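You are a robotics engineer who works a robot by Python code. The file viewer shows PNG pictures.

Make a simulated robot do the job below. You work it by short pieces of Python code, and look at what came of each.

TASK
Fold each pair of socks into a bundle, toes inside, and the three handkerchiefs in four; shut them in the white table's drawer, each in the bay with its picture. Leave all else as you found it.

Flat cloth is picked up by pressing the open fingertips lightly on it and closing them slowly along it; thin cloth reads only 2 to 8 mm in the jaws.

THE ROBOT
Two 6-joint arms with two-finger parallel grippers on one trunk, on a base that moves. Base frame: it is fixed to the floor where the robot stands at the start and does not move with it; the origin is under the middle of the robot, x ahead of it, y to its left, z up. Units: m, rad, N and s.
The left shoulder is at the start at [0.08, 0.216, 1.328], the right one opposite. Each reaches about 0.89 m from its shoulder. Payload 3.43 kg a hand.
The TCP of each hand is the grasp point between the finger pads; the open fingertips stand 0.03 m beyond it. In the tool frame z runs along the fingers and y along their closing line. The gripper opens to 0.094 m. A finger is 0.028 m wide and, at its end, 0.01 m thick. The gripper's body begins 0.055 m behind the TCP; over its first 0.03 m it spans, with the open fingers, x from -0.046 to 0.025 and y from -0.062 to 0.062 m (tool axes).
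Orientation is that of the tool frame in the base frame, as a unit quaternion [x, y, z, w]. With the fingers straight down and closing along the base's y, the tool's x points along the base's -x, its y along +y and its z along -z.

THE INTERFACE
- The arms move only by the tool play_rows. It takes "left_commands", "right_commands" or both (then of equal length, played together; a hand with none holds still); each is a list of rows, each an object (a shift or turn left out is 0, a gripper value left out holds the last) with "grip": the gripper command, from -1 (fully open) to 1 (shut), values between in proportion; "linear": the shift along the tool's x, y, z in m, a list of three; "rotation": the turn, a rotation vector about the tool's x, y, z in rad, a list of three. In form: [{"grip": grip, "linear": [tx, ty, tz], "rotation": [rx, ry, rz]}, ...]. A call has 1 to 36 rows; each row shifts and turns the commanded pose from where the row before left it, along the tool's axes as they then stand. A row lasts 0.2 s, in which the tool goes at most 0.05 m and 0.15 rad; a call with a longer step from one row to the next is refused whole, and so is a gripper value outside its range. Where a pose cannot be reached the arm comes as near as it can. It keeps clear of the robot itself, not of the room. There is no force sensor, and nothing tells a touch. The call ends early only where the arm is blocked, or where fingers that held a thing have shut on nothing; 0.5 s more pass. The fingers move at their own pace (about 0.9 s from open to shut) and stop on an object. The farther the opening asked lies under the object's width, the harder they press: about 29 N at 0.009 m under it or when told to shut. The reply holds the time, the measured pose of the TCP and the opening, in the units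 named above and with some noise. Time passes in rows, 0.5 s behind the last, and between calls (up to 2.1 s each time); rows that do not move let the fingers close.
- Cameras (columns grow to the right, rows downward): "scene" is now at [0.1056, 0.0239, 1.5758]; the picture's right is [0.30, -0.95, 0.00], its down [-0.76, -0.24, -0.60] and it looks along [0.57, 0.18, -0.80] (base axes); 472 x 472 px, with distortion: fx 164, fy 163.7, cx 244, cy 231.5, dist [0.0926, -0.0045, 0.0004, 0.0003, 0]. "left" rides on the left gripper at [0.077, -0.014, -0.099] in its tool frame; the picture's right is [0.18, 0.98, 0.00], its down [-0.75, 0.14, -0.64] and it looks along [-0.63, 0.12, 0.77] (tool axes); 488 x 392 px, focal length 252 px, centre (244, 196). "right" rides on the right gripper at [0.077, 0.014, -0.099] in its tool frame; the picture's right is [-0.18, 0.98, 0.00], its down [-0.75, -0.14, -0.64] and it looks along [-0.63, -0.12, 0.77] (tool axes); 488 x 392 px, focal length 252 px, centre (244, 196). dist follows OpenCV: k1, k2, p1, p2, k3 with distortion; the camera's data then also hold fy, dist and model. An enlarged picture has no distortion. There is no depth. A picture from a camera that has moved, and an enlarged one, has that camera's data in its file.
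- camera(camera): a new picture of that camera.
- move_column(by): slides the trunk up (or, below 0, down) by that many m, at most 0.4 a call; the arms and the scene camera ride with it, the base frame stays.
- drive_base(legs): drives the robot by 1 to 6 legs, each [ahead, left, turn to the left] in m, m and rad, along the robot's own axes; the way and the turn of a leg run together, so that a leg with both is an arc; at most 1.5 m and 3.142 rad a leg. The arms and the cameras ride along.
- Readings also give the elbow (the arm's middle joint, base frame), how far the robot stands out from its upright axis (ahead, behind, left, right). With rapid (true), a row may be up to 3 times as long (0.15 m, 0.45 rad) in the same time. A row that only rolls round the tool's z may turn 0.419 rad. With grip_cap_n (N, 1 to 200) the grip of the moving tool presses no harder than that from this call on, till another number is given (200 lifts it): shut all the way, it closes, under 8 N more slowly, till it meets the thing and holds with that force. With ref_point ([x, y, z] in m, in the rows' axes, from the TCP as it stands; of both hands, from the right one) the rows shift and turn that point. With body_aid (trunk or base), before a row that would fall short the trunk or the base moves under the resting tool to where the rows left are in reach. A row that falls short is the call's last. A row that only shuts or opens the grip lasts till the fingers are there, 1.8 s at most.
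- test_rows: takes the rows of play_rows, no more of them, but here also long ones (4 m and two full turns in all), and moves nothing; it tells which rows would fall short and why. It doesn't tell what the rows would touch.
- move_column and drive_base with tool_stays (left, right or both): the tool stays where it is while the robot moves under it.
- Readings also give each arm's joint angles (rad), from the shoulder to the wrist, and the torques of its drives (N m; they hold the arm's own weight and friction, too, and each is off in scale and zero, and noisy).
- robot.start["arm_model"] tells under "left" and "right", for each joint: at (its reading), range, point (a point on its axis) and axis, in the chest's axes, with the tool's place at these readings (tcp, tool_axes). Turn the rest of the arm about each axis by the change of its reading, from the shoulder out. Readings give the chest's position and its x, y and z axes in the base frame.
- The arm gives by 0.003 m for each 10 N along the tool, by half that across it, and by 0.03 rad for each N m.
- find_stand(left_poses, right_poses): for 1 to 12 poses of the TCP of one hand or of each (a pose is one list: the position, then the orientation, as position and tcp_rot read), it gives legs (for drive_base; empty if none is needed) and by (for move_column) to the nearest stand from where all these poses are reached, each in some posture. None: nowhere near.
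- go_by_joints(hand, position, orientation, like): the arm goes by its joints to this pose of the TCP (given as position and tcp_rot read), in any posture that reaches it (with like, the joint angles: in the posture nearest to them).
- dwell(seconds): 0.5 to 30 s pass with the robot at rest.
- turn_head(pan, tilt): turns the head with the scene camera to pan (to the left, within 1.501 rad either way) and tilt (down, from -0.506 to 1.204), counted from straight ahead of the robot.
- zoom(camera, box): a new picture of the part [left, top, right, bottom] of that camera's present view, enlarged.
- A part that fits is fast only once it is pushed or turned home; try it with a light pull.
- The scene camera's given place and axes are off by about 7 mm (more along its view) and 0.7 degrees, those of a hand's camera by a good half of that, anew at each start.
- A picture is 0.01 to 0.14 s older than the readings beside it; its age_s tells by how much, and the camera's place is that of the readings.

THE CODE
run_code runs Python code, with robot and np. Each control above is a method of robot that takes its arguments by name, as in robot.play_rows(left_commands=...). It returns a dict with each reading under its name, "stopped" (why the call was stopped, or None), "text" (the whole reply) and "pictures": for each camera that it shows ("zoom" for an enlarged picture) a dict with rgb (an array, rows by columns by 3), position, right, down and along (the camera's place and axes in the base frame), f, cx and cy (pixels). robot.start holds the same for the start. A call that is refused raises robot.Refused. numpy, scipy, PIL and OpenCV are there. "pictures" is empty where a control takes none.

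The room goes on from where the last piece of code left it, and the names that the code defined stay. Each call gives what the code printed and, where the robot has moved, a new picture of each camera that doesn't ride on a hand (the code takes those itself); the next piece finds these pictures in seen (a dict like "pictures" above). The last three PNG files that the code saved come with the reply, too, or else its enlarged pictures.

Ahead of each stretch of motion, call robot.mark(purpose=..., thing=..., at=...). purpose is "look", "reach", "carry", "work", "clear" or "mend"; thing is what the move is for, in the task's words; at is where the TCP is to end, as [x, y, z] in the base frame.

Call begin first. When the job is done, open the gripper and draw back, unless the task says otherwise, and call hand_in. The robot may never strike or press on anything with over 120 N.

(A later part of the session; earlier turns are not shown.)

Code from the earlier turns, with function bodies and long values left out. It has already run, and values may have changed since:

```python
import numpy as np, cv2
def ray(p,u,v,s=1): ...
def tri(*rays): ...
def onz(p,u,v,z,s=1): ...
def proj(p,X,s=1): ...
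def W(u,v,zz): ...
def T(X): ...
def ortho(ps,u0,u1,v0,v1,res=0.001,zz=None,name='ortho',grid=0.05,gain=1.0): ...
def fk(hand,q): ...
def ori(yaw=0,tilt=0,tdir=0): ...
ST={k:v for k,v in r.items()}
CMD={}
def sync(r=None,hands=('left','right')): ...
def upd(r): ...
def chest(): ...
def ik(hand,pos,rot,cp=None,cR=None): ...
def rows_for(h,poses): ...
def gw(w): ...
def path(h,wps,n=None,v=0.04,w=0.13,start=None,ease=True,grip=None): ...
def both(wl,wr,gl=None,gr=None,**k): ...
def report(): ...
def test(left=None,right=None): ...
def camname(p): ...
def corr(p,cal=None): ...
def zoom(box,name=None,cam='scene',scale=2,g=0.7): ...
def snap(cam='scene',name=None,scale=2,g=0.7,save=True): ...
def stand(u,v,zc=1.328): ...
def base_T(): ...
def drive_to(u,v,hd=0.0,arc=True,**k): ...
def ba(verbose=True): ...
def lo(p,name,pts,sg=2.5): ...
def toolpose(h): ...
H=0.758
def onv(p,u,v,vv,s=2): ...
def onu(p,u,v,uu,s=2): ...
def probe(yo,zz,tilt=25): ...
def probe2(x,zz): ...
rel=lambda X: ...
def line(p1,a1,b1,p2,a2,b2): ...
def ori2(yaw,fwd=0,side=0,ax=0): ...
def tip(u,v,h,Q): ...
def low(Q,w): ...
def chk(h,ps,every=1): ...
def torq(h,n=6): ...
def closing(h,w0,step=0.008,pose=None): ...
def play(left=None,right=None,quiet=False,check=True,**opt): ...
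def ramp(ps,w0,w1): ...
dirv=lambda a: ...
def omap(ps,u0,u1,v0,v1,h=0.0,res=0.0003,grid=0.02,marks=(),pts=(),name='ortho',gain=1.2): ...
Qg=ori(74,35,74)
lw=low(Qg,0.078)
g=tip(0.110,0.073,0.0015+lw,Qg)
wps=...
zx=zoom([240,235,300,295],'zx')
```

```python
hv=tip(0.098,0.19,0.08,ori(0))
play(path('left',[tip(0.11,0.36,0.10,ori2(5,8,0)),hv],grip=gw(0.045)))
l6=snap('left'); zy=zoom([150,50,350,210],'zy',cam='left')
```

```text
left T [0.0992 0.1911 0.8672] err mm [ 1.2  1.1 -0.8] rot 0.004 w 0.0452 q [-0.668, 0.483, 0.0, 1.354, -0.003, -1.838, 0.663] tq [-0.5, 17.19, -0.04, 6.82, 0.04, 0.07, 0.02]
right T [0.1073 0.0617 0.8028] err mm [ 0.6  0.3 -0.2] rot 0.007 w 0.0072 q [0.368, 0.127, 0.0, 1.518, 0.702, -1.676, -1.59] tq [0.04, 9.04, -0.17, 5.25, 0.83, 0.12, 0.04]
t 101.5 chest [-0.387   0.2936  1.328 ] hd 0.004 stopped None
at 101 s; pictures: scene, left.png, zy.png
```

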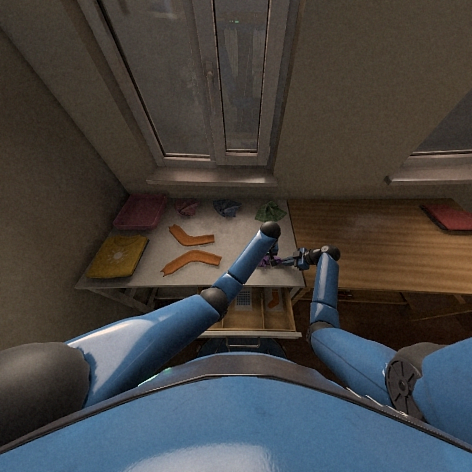

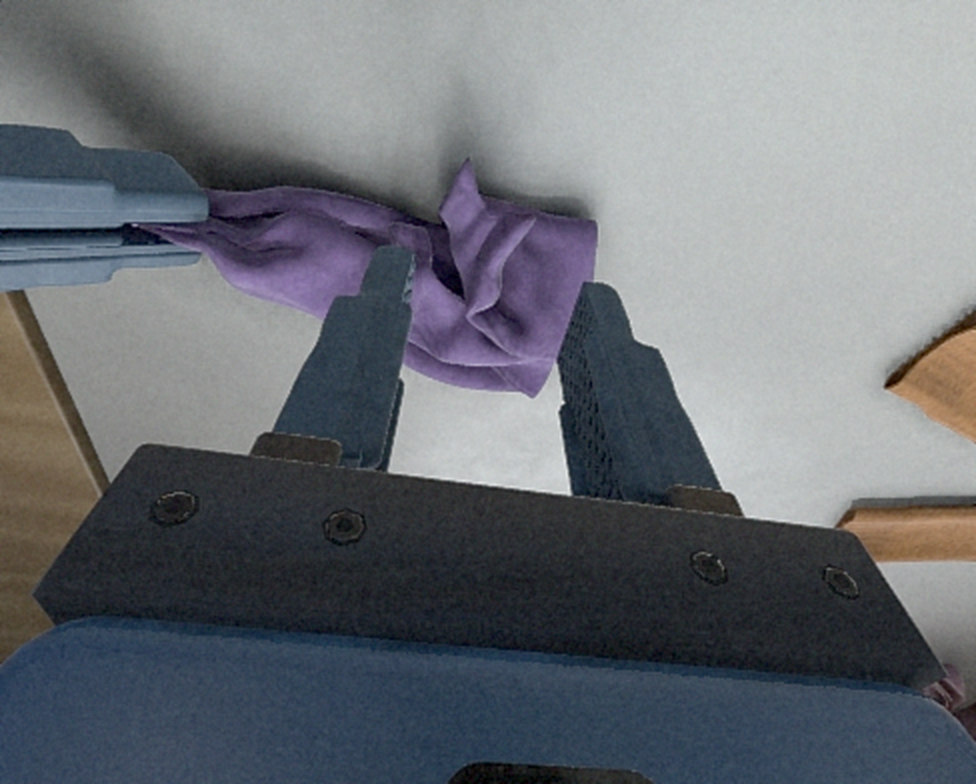

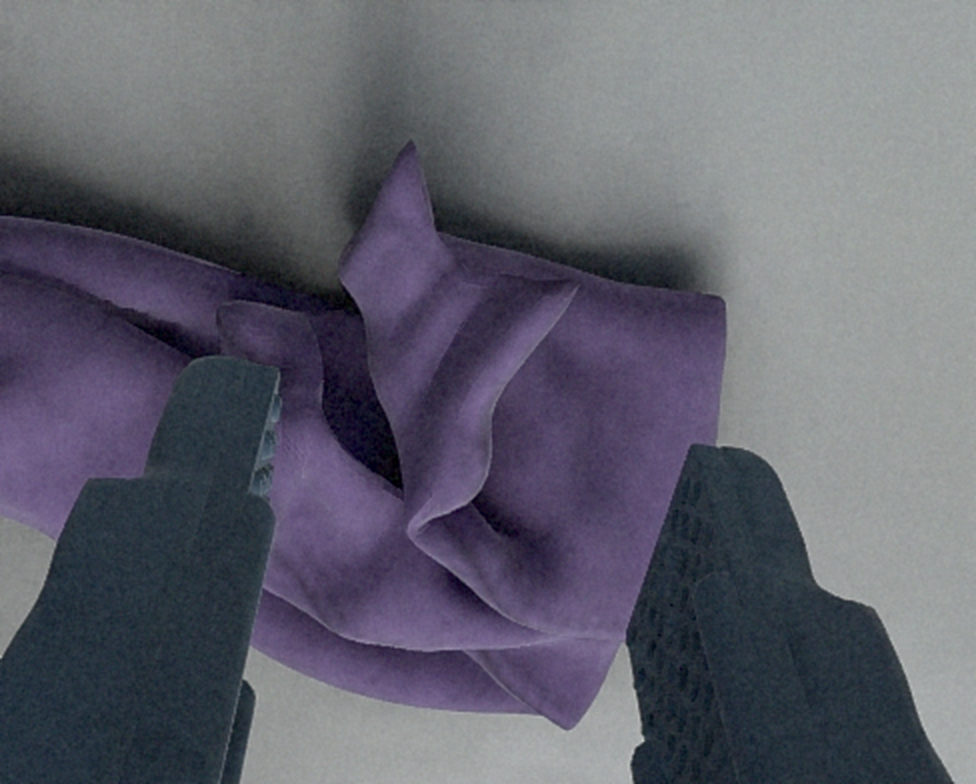

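```python
for n,a,b in [('tipA',(398,530),(412,141)),('tipB',(322,484),(578,286)),('kink',(362,365),(412,533)),('near corner',(224,497),(724,298)),('far corner',(186,318),(626,636)),('base far',(233,256),(570,729)),('toe2',(420,460),(315,315))]:
    X,e=tri(ray(zx,*a,2),ray(zy,*b,2)); print(n,T(X)-[0,0,H],np.round(e[0],4))
```

```text
tipA [0.0733 0.1793 0.0279] 0.0004
tipB [0.0836 0.2041 0.0401] 0.0006
kink [0.1248 0.1887 0.0422] 0.0005
near corner [0.0925 0.2332 0.0092] 0.0002
far corner [ 0.1711  0.2423 -0.0093] 0.0023
base far [0.177  0.2281 0.0206] 0.0001
toe2 [0.104  0.1686 0.0161] 0.0009
at 101 s; pictures: none, as the robot has not moved
```

```python
g=tip(0.088,0.190,0.021,ori(0))
play(path('left',[g],v=0.02)+[[g[0],g[1],1.0]])
l6=snap('left','left0')
if ST['left_width']>0.001:
    a=tip(0.136,0.172,0.030,ori(72))
    play(path('left',[tip(0.10,0.185,0.04,ori(22)),tip(0.126,0.175,0.04,ori(56)),a],v=0.02,w=0.13))
    l6=snap('left'); zx=zoom([240,235,300,295],'zx')
```

```text
left T [0.0896 0.191  0.8079] err mm [ 1.6  1.  -1.1] rot 0.002 w 0.0024 q [-0.681, 0.447, 0.0, 1.229, -0.002, -1.674, 0.675] tq [-0.82, 17.0, -0.12, 6.64, -0.04, -0.03, 0.06]
right T [0.1074 0.0618 0.8028] err mm [ 0.7  0.3 -0.2] rot 0.007 w 0.0072 q [0.368, 0.127, 0.0, 1.518, 0.702, -1.676, -1.59] tq [-0.13, 8.85, 0.07, 5.31, 0.81, 0.17, 0.11]
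t 103.7 chest [-0.387   0.2937  1.328 ] hd 0.004 stopped None
left T [0.1375 0.174  0.8172] err mm [ 1.5  2.  -0.8] rot 0.007 w 0.0024 q [-0.648, 0.616, 0.0, 0.974, 0.007, -1.588, 1.902] tq [-0.66, 19.18, -0.04, 6.79, 0.01, 0.05, 0.04]
right T [0.1074 0.0618 0.8029] err mm [ 0.7  0.3 -0.1] rot 0.007 w 0.0072 q [0.368, 0.127, 0.0, 1.518, 0.702, -1.676, -1.59] tq [0.08, 8.94, -0.02, 5.19, 0.77, 0.17, 0.05]
t 106.3 chest [-0.387   0.2937  1.328 ] hd 0.004 stopped None
at 106 s; pictures: scene, left0.png, left.png, zx.png
```

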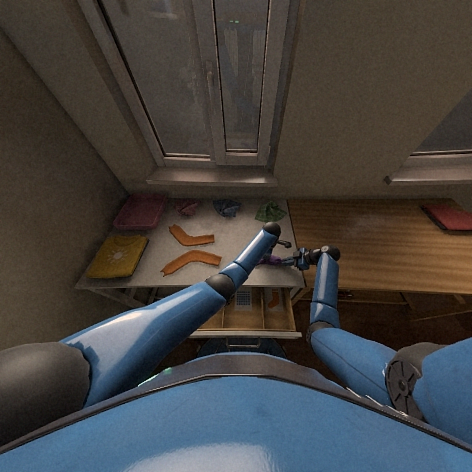

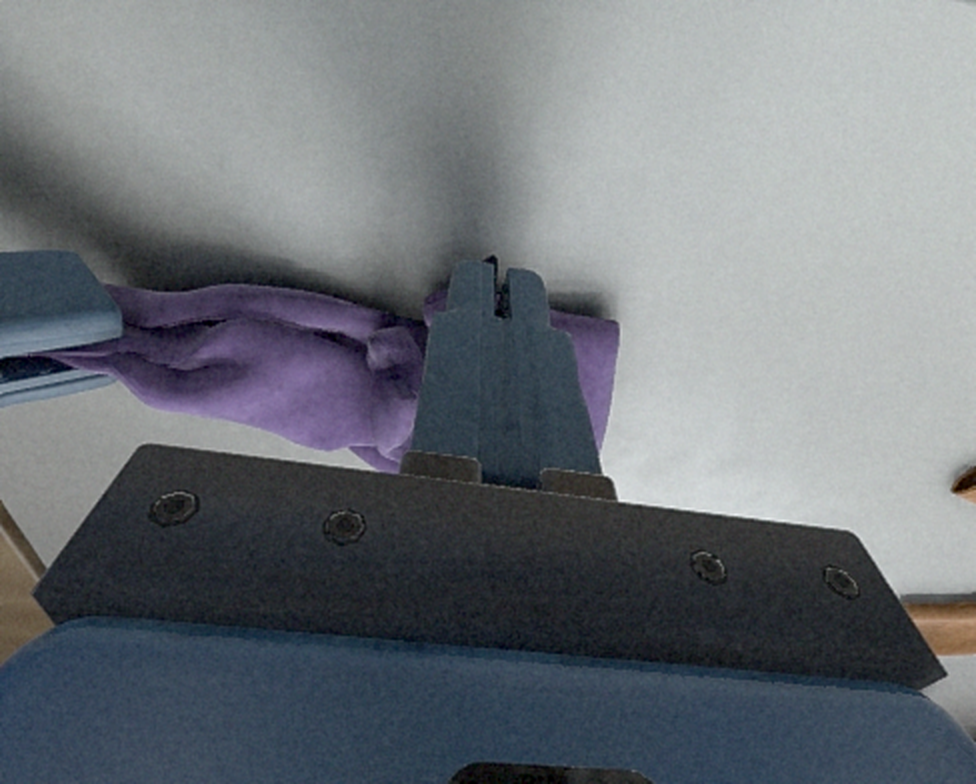

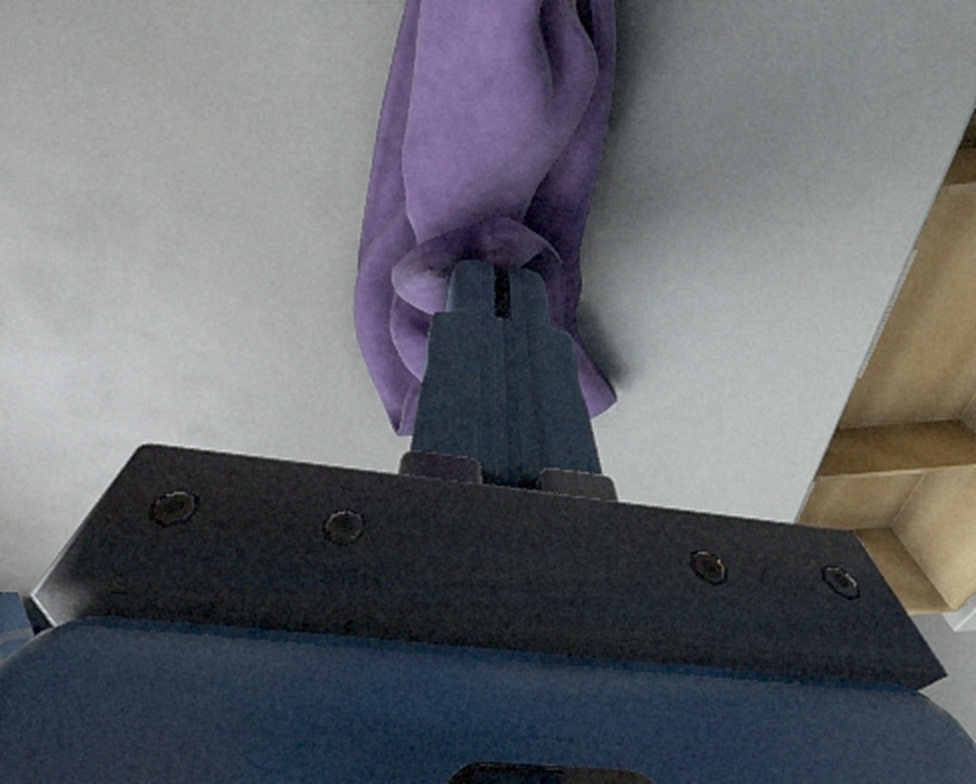

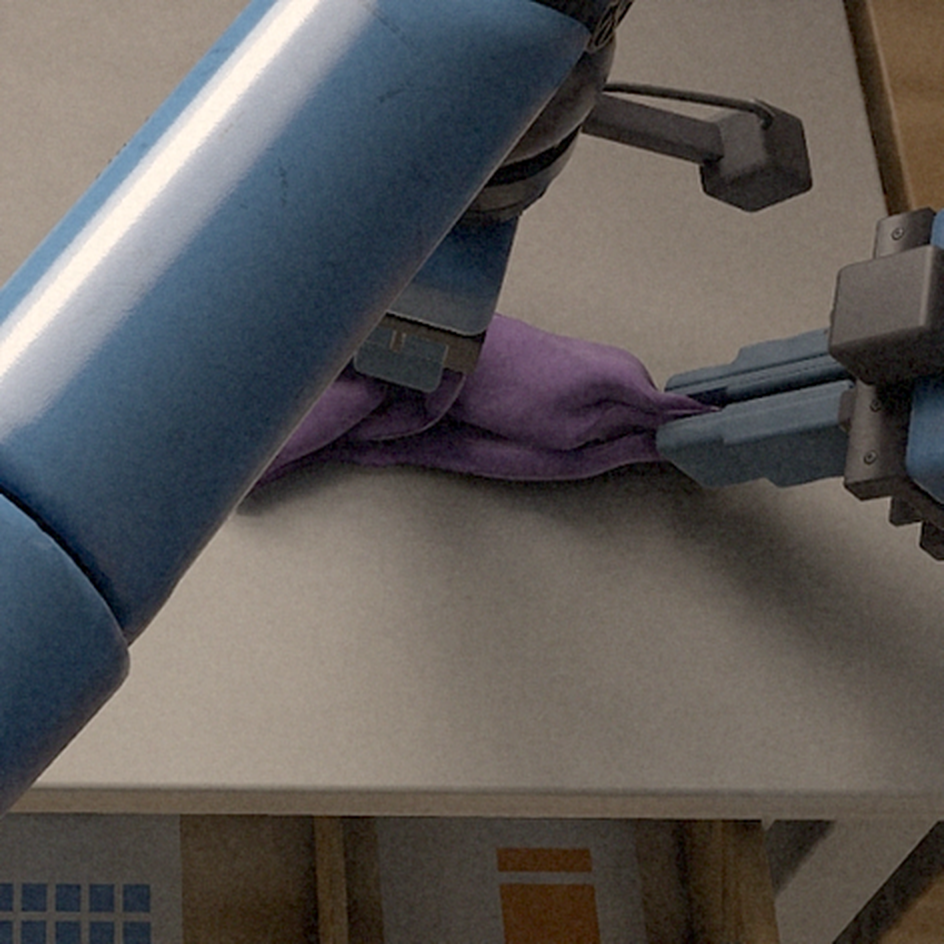

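```python
a=tip(0.136,0.174,0.021,ori(74))
e=tip(0.10,0.60,0.11,ori2(60,12,0))
pl=path('left',[a])+[[a[0],a[1],gw(0.028)]]+path('left',[tip(0.136,0.176,0.06,ori(74)),tip(0.125,0.28,0.10,ori2(70,6,0)),e],start=a)
robot.mark(purpose='clear',thing="purple socks' toes",at=list(e[0]))
play(pl)
zx=zoom([240,235,300,295],'zx')
m=omap([zx],0.04,0.22,0.04,0.30,h=0.025,res=0.00025)
```

```text
left T [0.0948 0.6023 0.896 ] err mm [ 1.   2.3 -1.3] rot 0.008 w 0.0284 q [0.25, 0.115, 0.0, 1.972, 0.059, -1.888, 0.815] tq [-1.05, 10.21, -0.1, 6.12, -0.06, 0.27, 0.09]
right T [0.1074 0.0618 0.8028] err mm [ 0.7  0.3 -0.2] rot 0.007 w 0.0072 q [0.368, 0.127, 0.0, 1.518, 0.702, -1.676, -1.59] tq [-0.07, 8.77, 0.04, 5.6, 0.74, 0.16, 0.05]
t 114.6 chest [-0.3868  0.2937  1.328 ] hd 0.004 stopped None
at 115 s; pictures: scene, zx.png, ortho.png
```

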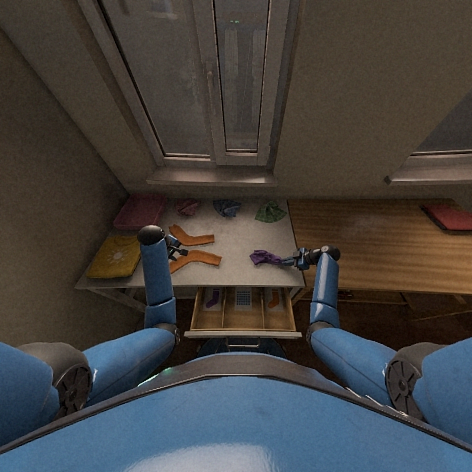

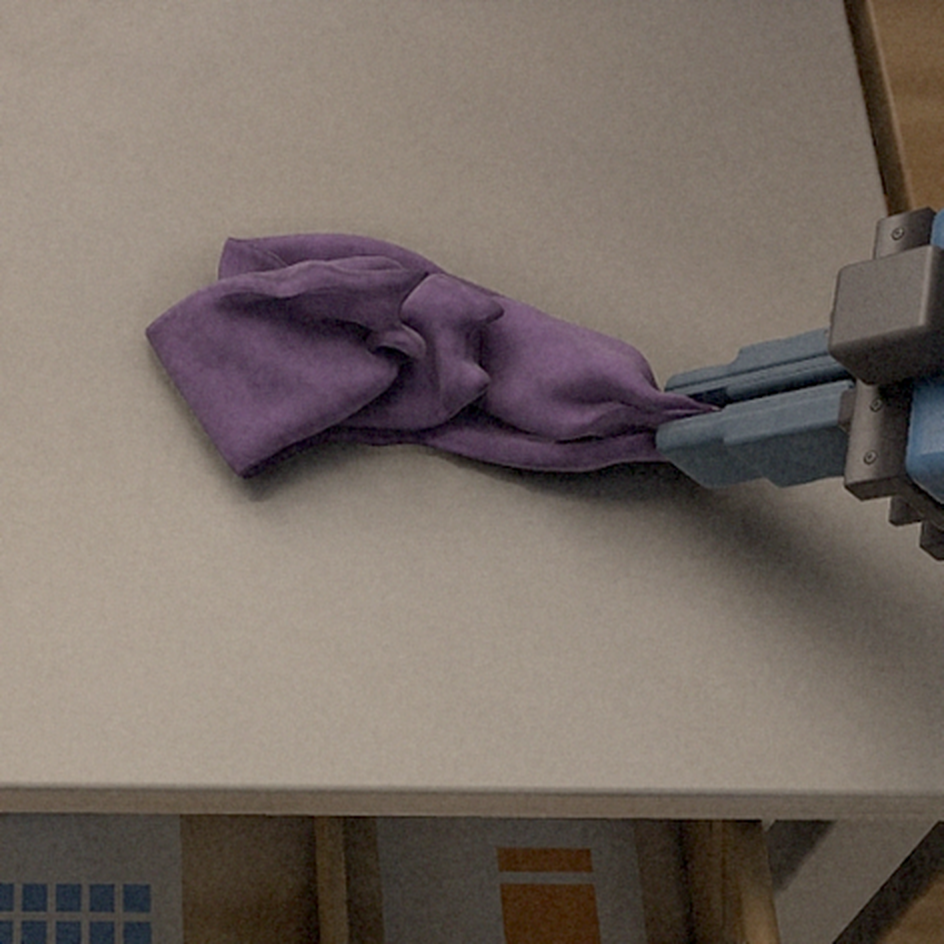

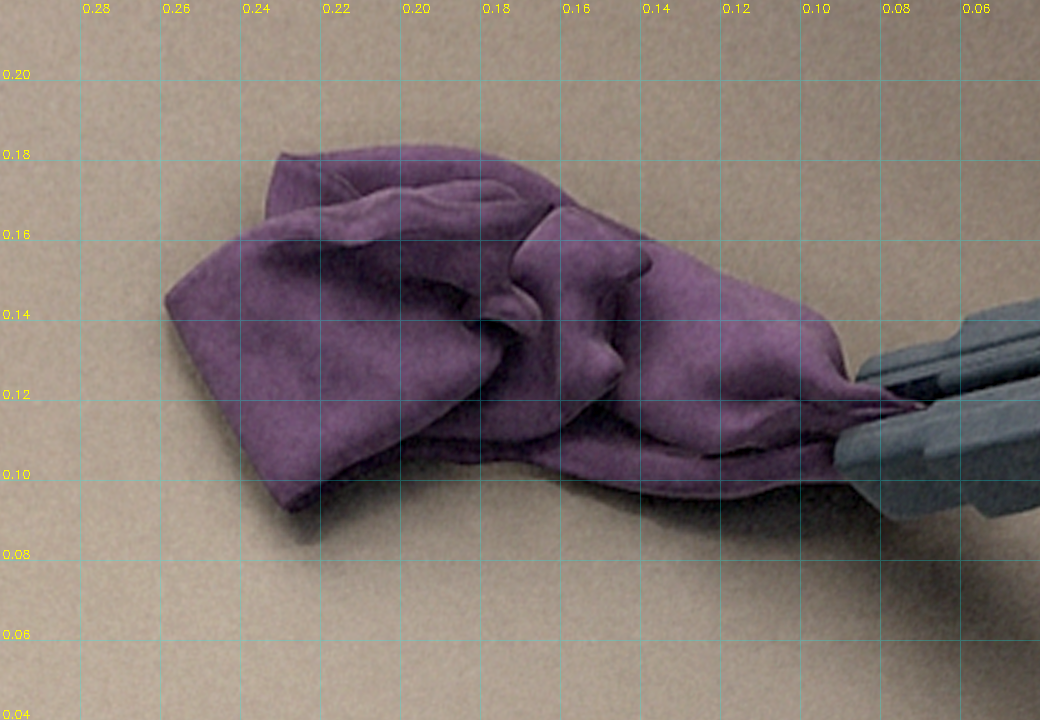

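```python
wps=[tip(0.118,0.092,0.052,ori(76,18,76)),tip(0.131,0.135,0.082,ori(81,12,-99)),tip(0.138,0.185,0.08,ori(86,36,-94)),tip(0.139,0.214,0.054,ori(88,48,-92))]
robot.mark(purpose='work',thing="purple socks' cuffs",at=list(wps[-1][0]))
play(right=path('right',wps,v=0.02,w=0.11))
zx=zoom([240,238,285,283],'zx'); r6=snap('right')
```

```text
left T [0.0948 0.6021 0.8958] err mm [ 1.1  2.1 -1.5] rot 0.005 w 0.0284 q [0.248, 0.115, 0.0, 1.972, 0.056, -1.888, 0.817] tq [-0.74, 10.62, -0.05, 6.15, 0.06, 0.19, 0.05]
right T [0.1405 0.2368 0.833 ] err mm [0.7 0.5 0.9] rot 0.005 w 0.0072 q [-0.597, 0.616, 0.0, 0.808, -0.688, -1.916, -1.002] tq [0.02, 14.98, -0.09, 4.45, -0.75, -0.38, -0.06]
t 118.1 chest [-0.3868  0.2941  1.328 ] hd 0.004 stopped None
at 118 s; pictures: scene, zx.png, right.png
```

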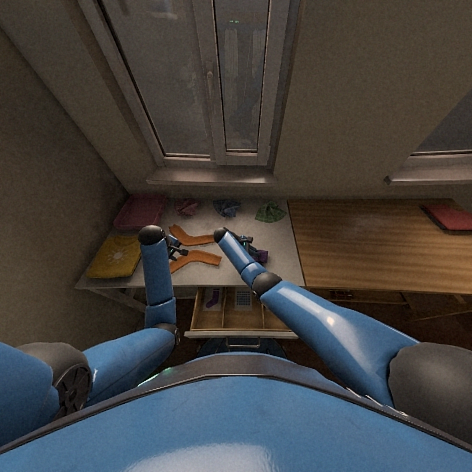

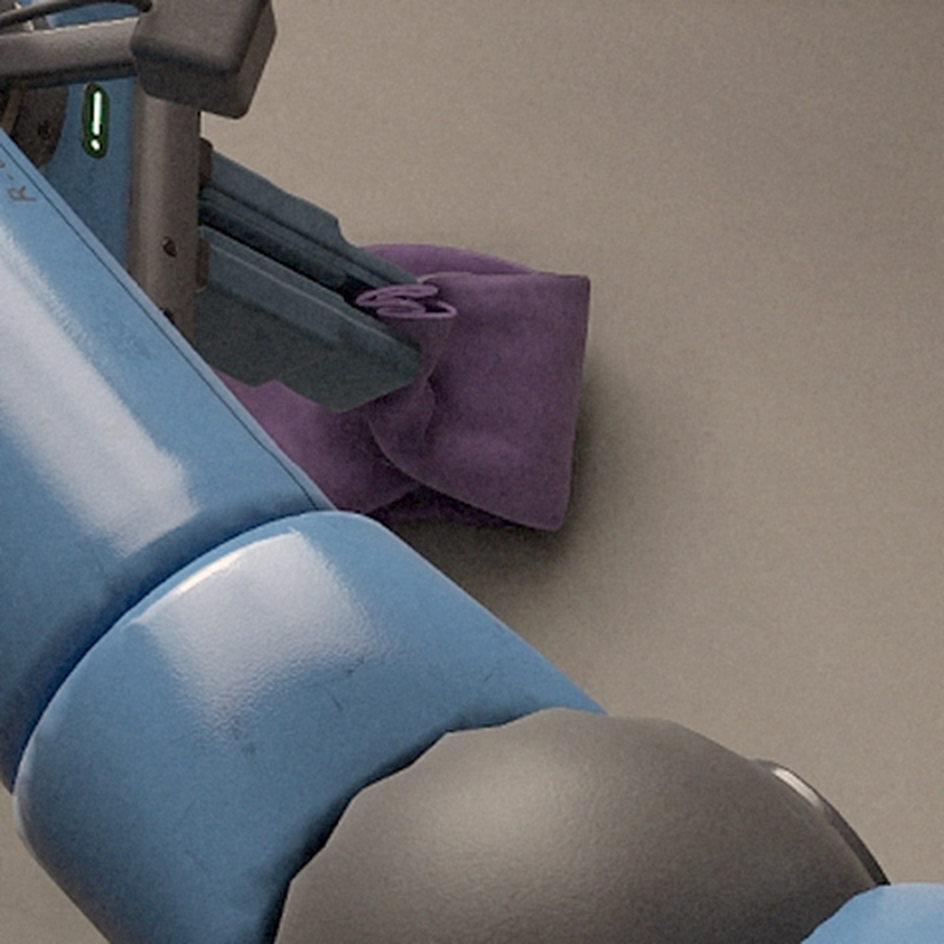

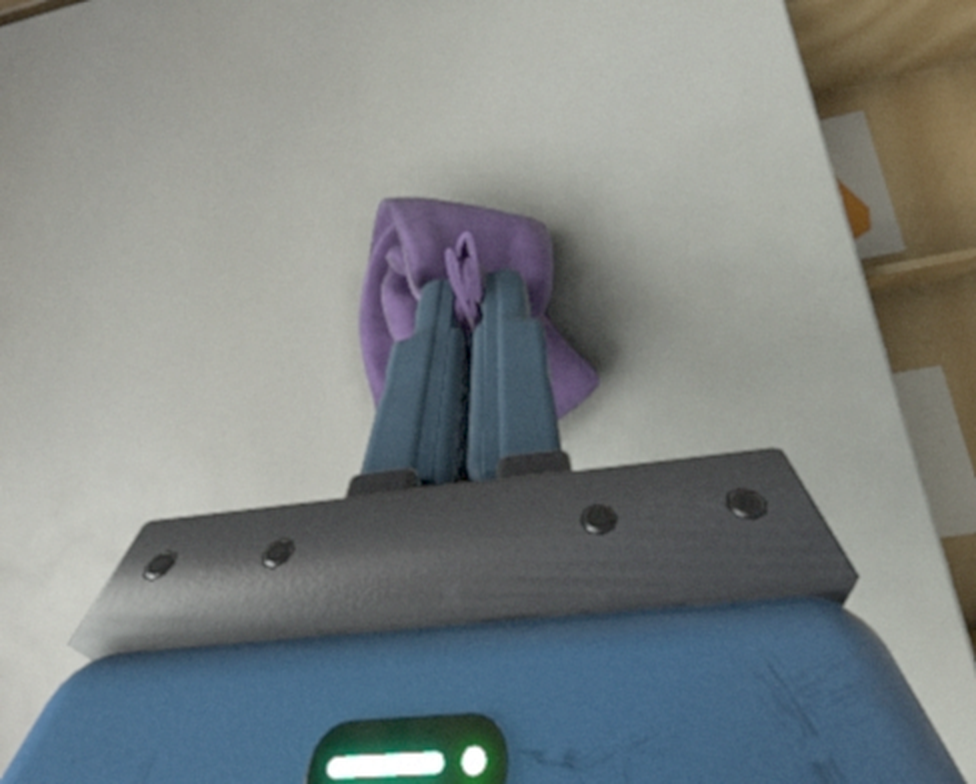

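```python
a=tip(0.142,0.22,0.044,ori(88,48,-92))
e=tip(0.135,0.20,0.095,ori(88,0,0))
pr=path('right',[a])+[[a[0],a[1],gw(0.04)]]+path('right',[tip(0.142,0.24,0.058,ori(88,44,-92)),tip(0.138,0.225,0.09,ori(88,20,-92)),e],start=a,v=0.025,grip=-1)
robot.mark(purpose='clear',thing="purple socks' cuffs",at=list(e[0]))
play(right=pr)
r6=snap('right'); zy=zoom([150,30,350,190],'zy',cam='right')
m=omap([r6],0.04,0.24,0.10,0.30,h=0.02,res=0.00025)
```

```text
left T [0.0948 0.602  0.8959] err mm [ 1.   2.  -1.4] rot 0.005 w 0.0284 q [0.248, 0.115, 0.0, 1.972, 0.056, -1.888, 0.817] tq [-0.94, 10.45, -0.15, 6.33, -0.04, 0.2, 0.06]
right T [0.1357 0.1998 0.8826] err mm [ 0.7 -0.2 -0.4] rot 0.006 w 0.094 q [-0.262, 0.326, 0.0, 1.649, 0.005, -1.974, -1.271] tq [-0.75, 12.09, 0.08, 4.96, -0.12, 0.13, 0.02]
t 121.1 chest [-0.387   0.2937  1.328 ] hd 0.004 stopped None
at 121 s; pictures: scene, right.png, zy.png, ortho.png
```

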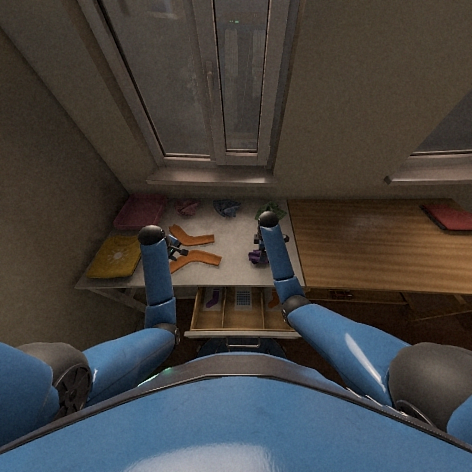

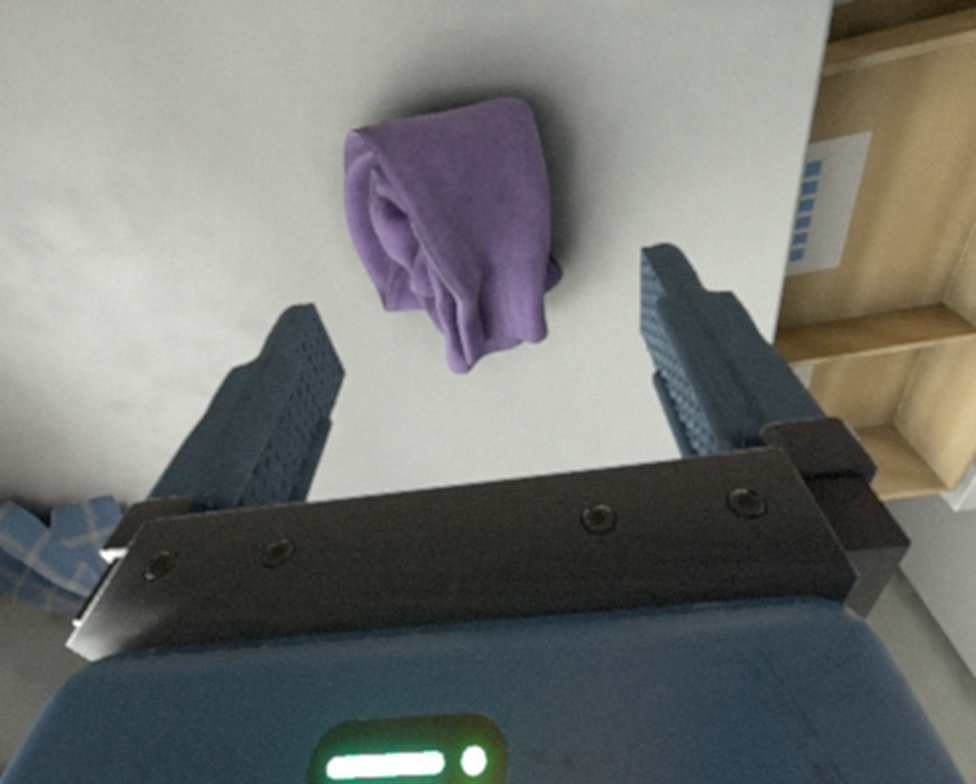

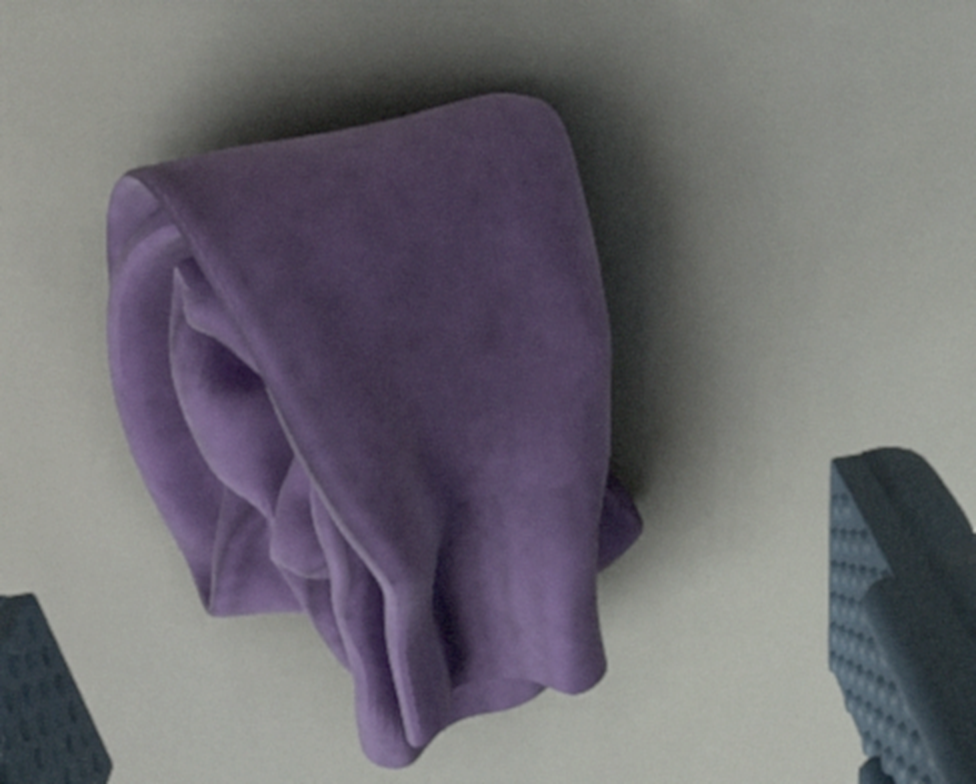

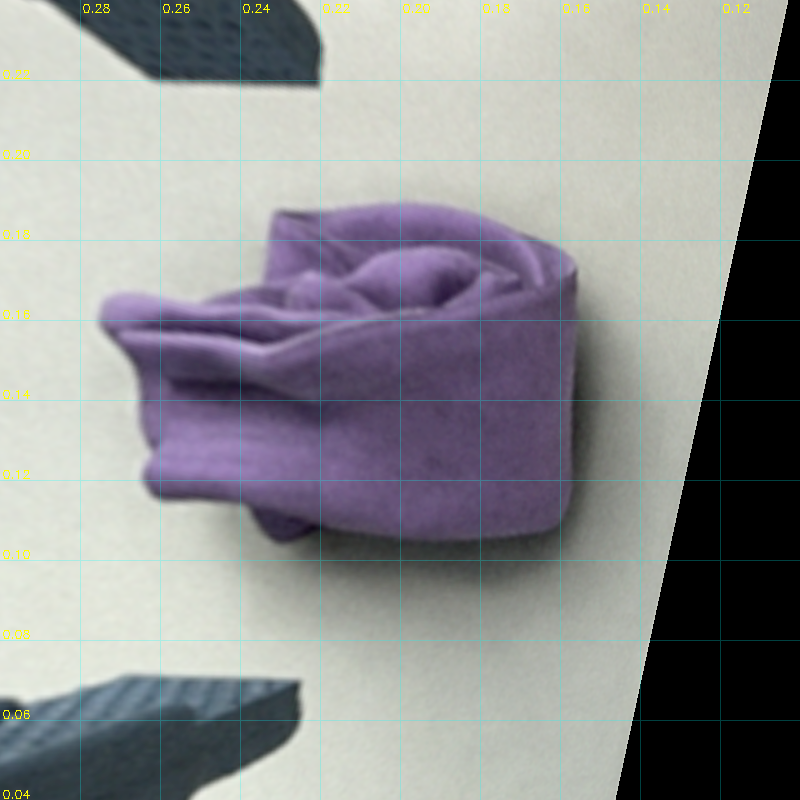

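```python
g=tip(0.1445,0.199,0.002,ori(89))
robot.mark(purpose='reach',thing="purple sock bundle",at=list(g[0]))
play(right=path('right',[tip(0.1445,0.199,0.06,ori(89)),g],v=0.025)+[[g[0],g[1],gw(0.036)]])
r6=snap('right'); zx=zoom([240,238,285,283],'zx')
```

```text
left T [0.0944 0.6022 0.896 ] err mm [ 0.7  2.2 -1.3] rot 0.005 w 0.0284 q [0.248, 0.113, 0.0, 1.972, 0.056, -1.888, 0.817] tq [-0.89, 10.72, -0.09, 6.31, 0.01, 0.2, 0.05]
right T [0.1462 0.1996 0.7921] err mm [1.7 0.6 2.1] rot 0.013 w 0.0362 q [-0.257, 0.311, 0.0, 1.386, 0.002, -1.682, -1.292] tq [-0.04, 9.0, -0.05, 2.87, 0.03, -0.3, -0.02]
t 123.5 chest [-0.3874  0.294   1.3281] hd 0.004 stopped None
at 124 s; pictures: scene, right.png, zx.png
```

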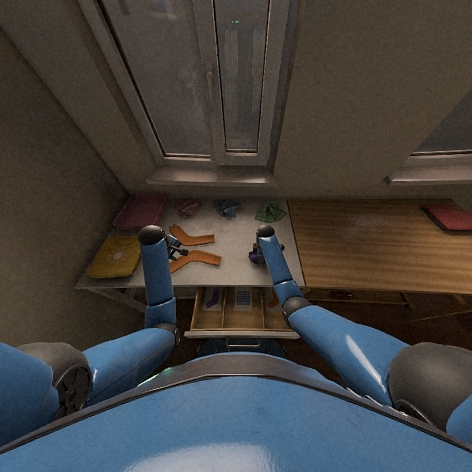

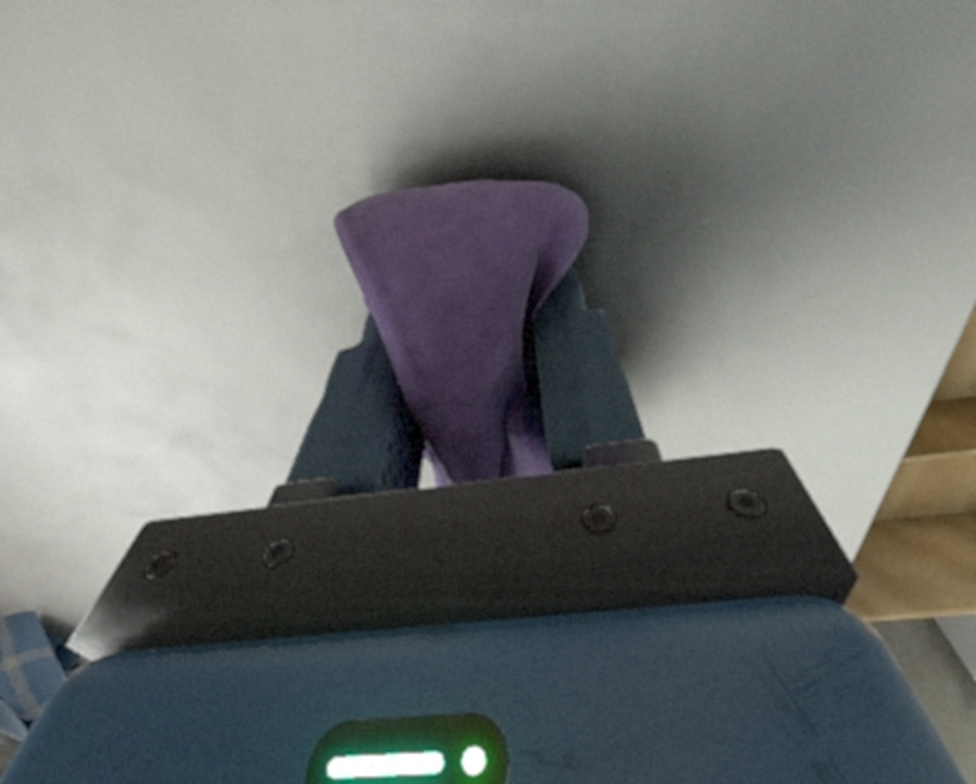

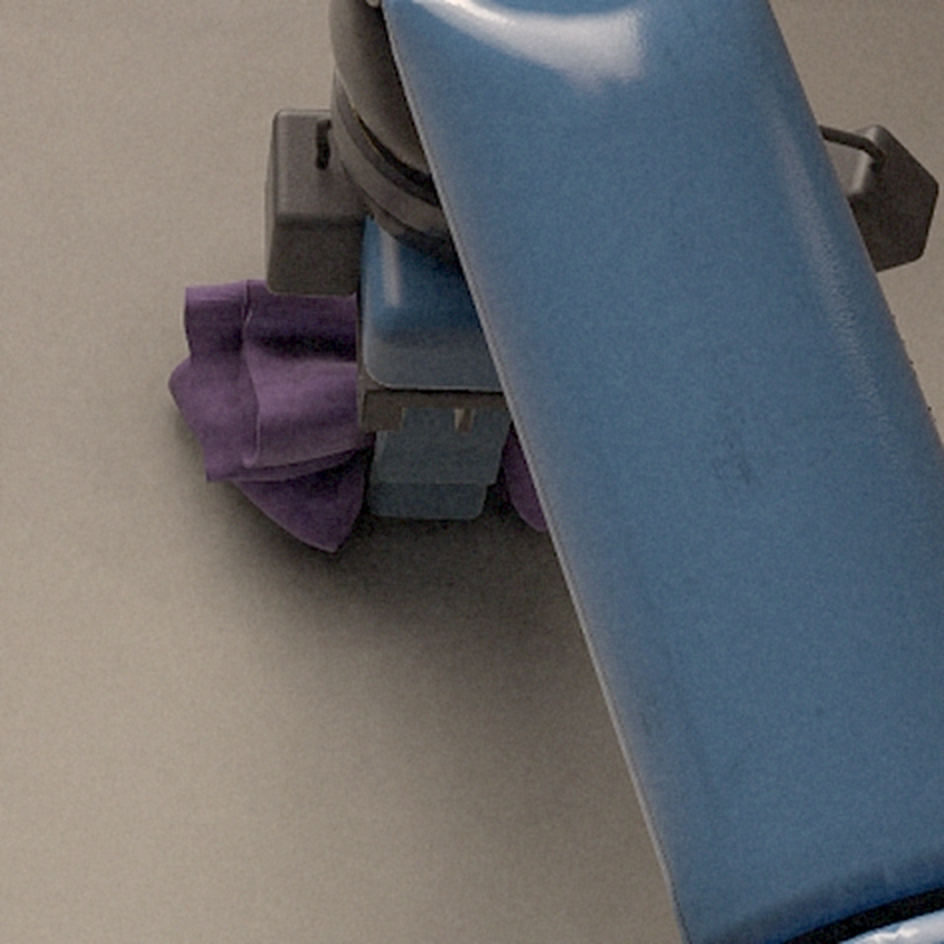

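```python
g=CMD['right']
u1=tip(0.135,0.205,0.04,ori(85))
robot.mark(purpose='carry',thing="purple sock bundle",at=list(W(-0.088,0.447,0.685)))
play(right=[[g[0],g[1],gw(0.026)]]+path('right',[tip(0.1445,0.199,0.015,ori(89)),u1],v=0.015))
r6=snap('right'); zx=zoom([240,238,285,283],'zx')
```

```text
left T [0.0948 0.602  0.896 ] err mm [ 1.   2.  -1.3] rot 0.005 w 0.0284 q [0.248, 0.115, 0.0, 1.972, 0.056, -1.888, 0.817] tq [-0.84, 10.36, -0.09, 6.3, 0.01, 0.19, 0.08]
right T [0.1357 0.2055 0.8276] err mm [ 0.7  0.5 -0.4] rot 0.005 w 0.0258 q [-0.276, 0.298, 0.0, 1.515, 0.0, -1.81, -1.208] tq [0.31, 12.1, -0.12, 5.32, -0.03, 0.09, 0.05]
t 125.8 chest [-0.3868  0.2938  1.328 ] hd 0.004 stopped None
at 126 s; pictures: scene, right.png, zx.png
```

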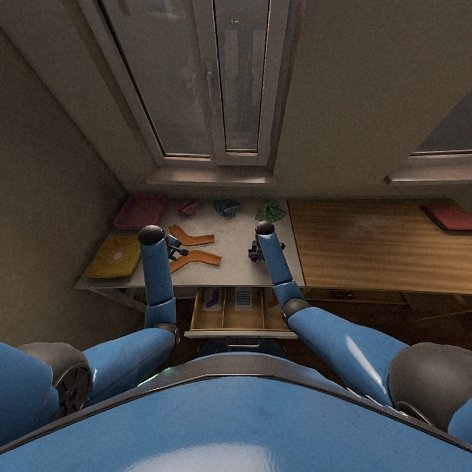

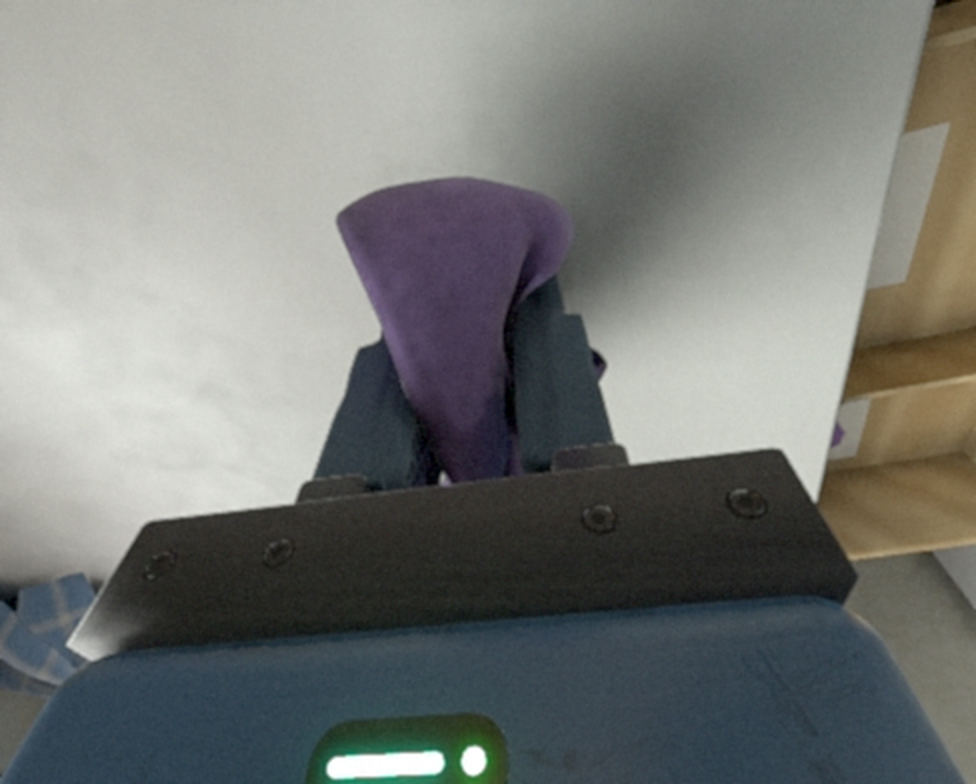

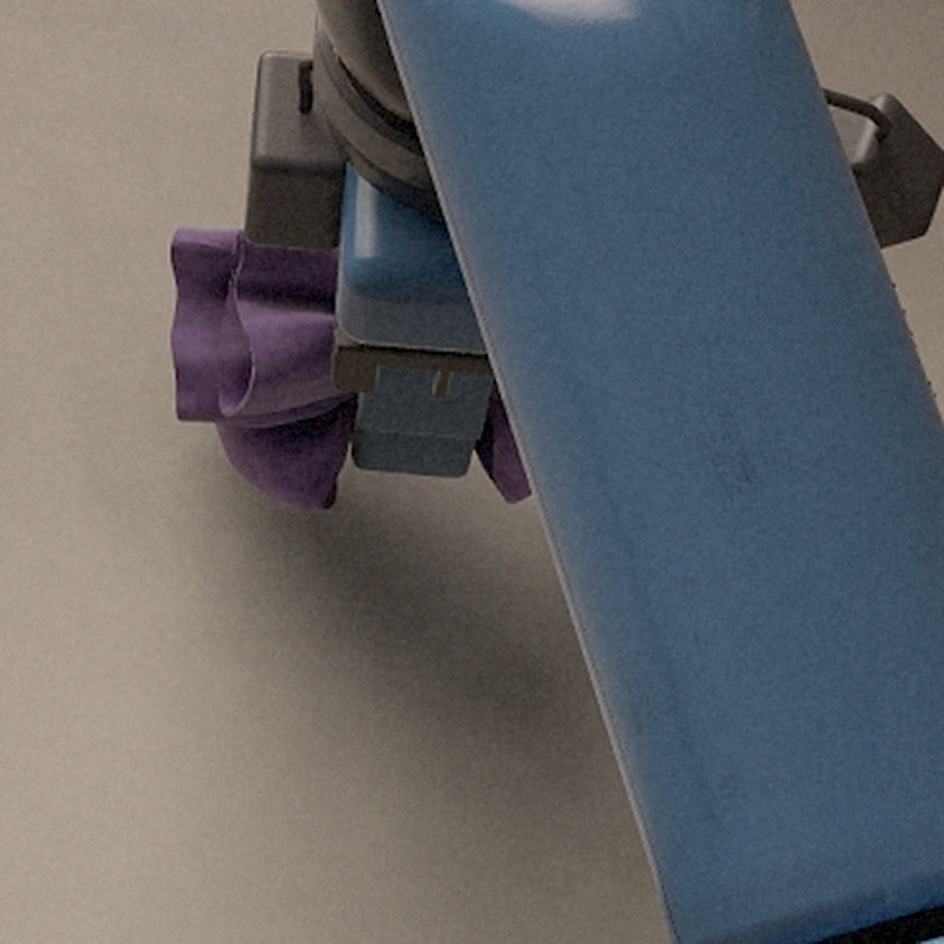

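```python
FL=-0.109
wps=[tip(0.03,0.32,0.045,ori(45)),tip(-0.08,0.43,0.025,ori(5)),tip(-0.092,0.447,-0.03,ori(0)),tip(-0.092,0.447,FL+0.006,ori(0))]
pr=path('right',wps,v=0.03,w=0.12)
pl=path('left',[tip(0.11,0.68,0.12,ori2(30,14,0))])
chk('right',wps)
play(pl,pr)
r6=snap('right'); zx=zoom([180,275,260,355],'zx')
```

```text
0 [0.03  0.32  0.833] [-0.62  0.18  1.7   0.   -1.88  0.16] 0.505 el [-0.22  0.14  0.98]
1 [-0.08   0.43   0.813] [-1.    0.18  1.63  0.   -1.81 -0.91] 0.52 el [-0.25  0.16  0.98]
2 [-0.092  0.447  0.758] [-1.04  0.2   1.44  0.   -1.63 -1.04] 0.561 el [-0.25  0.17  0.98]
3 [-0.092  0.447  0.685] [-1.04  0.24  1.15  0.   -1.39 -1.04] 0.611 el [-0.25  0.18  0.98]
18 right hand would fall short: row 14, 15 (row 14: the arm would meet the robot's body; short by 0.028 m and 0.035 rad; no clear posture reaches the last pose from here; it does with the base 0.0 m ahead and 0.1 to the left; it does with the tool turned by [0.122, 0.227, 0.0] rad about the base axes; with body_aid the robot looks for a place from which the rows are in reach)
Traceback (most recent call last):
  File "code59", line 7, in <module>
    play(pl,pr)
    ~~~~^^^^^^^
  File "code38", line 10, in play
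    if 'every row' not in t['text']: print(n,t['text']); raise RuntimeError('not in reach; nothing moved')
                                                         ^^^^^^^^^^^^^^^^^^^^^^^^^^^^^^^^^^^^^^^^^^^^^^^^^
RuntimeError: not in reach; nothing moved
at 126 s; pictures: scene
```

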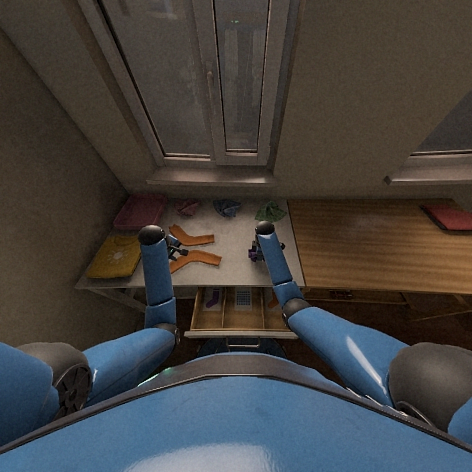

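```python
def ok(left=None,right=None):
    n=max(len(left or []),len(right or [])); PS={}
    for h,ps in (('left',left),('right',right)):
        if ps: PS[h]=list(ps)+[[ps[-1][0],ps[-1][1],None]]*(n-len(ps))
    idx=list(range(n)) if n<=36 else np.linspace(0,n-1,36).round().astype(int)
    t=robot.test_rows(**{h+'_commands':rows_for(h,[ps[i] for i in idx]) for h,ps in PS.items()})['text']
    return 'every row' in t,t[:230]
for tl,td in [(8,150),(12,140),(15,130),(18,120)]:
    wps=[tip(0.03,0.32,0.045,ori(45,tl/2,td)),tip(-0.078,0.425,0.022,ori(5,tl,td)),tip(-0.09,0.445,-0.03,ori(0,tl,td)),tip(-0.09,0.446,FL+0.007,ori(0,tl/4,td))]
    pr=path('right',wps,v=0.03,w=0.12)
    o=ok(pl,pr); print(tl,td,o)
    if o[0]: break
if o[0]:
    play(pl,pr)
    r6=snap('right'); zx=zoom([180,275,260,355],'zx')
```

```text
8 150 (False, "right hand would fall short: row 16, 17 (row 16: the arm would meet the robot's body; short by 0.013 m and 0.017 rad; no clear posture reaches the last pose from here; it does with the base 0.0 m ahead and 0.1 to the left; it does")
12 140 (False, "right hand would fall short: row 18 (row 18: the arm would meet the robot's body; short by 0.011 m and 0.017 rad; no clear posture reaches the last pose from here; it does with the base 0.0 m ahead and 0.1 to the left; it does wit")
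15 130 (False, "right hand would fall short: row 18 (row 18: the arm would meet the robot's body; short by 0.004 m and 0.017 rad; no clear posture reaches the last pose from here; it does with the base 0.0 m ahead and 0.1 to the left; it does wit")
18 120 (True, 'every row is in reach')
left T [0.1032 0.6818 0.9063] err mm [ 0.5  1.8 -0.8] rot 0.003 w 0.0284 q [0.44, 0.195, 0.0, 1.895, 0.112, -1.868, 0.124] tq [-0.44, 12.45, -0.11, 6.15, 0.13, 0.12, 0.02]
right T [-0.0883  0.4449  0.6872] err mm [0.5 0.9 1.3] rot 0.003 w 0.0258 q [-0.995, 0.209, 0.0, 1.194, 0.073, -1.365, 0.986] tq [0.52, 8.41, 0.02, 4.52, -0.05, 0.14, 0.0]
t 129.9 chest [-0.3872  0.2937  1.3281] hd 0.004 stopped None
at 130 s; pictures: scene, right.png, zx.png
```

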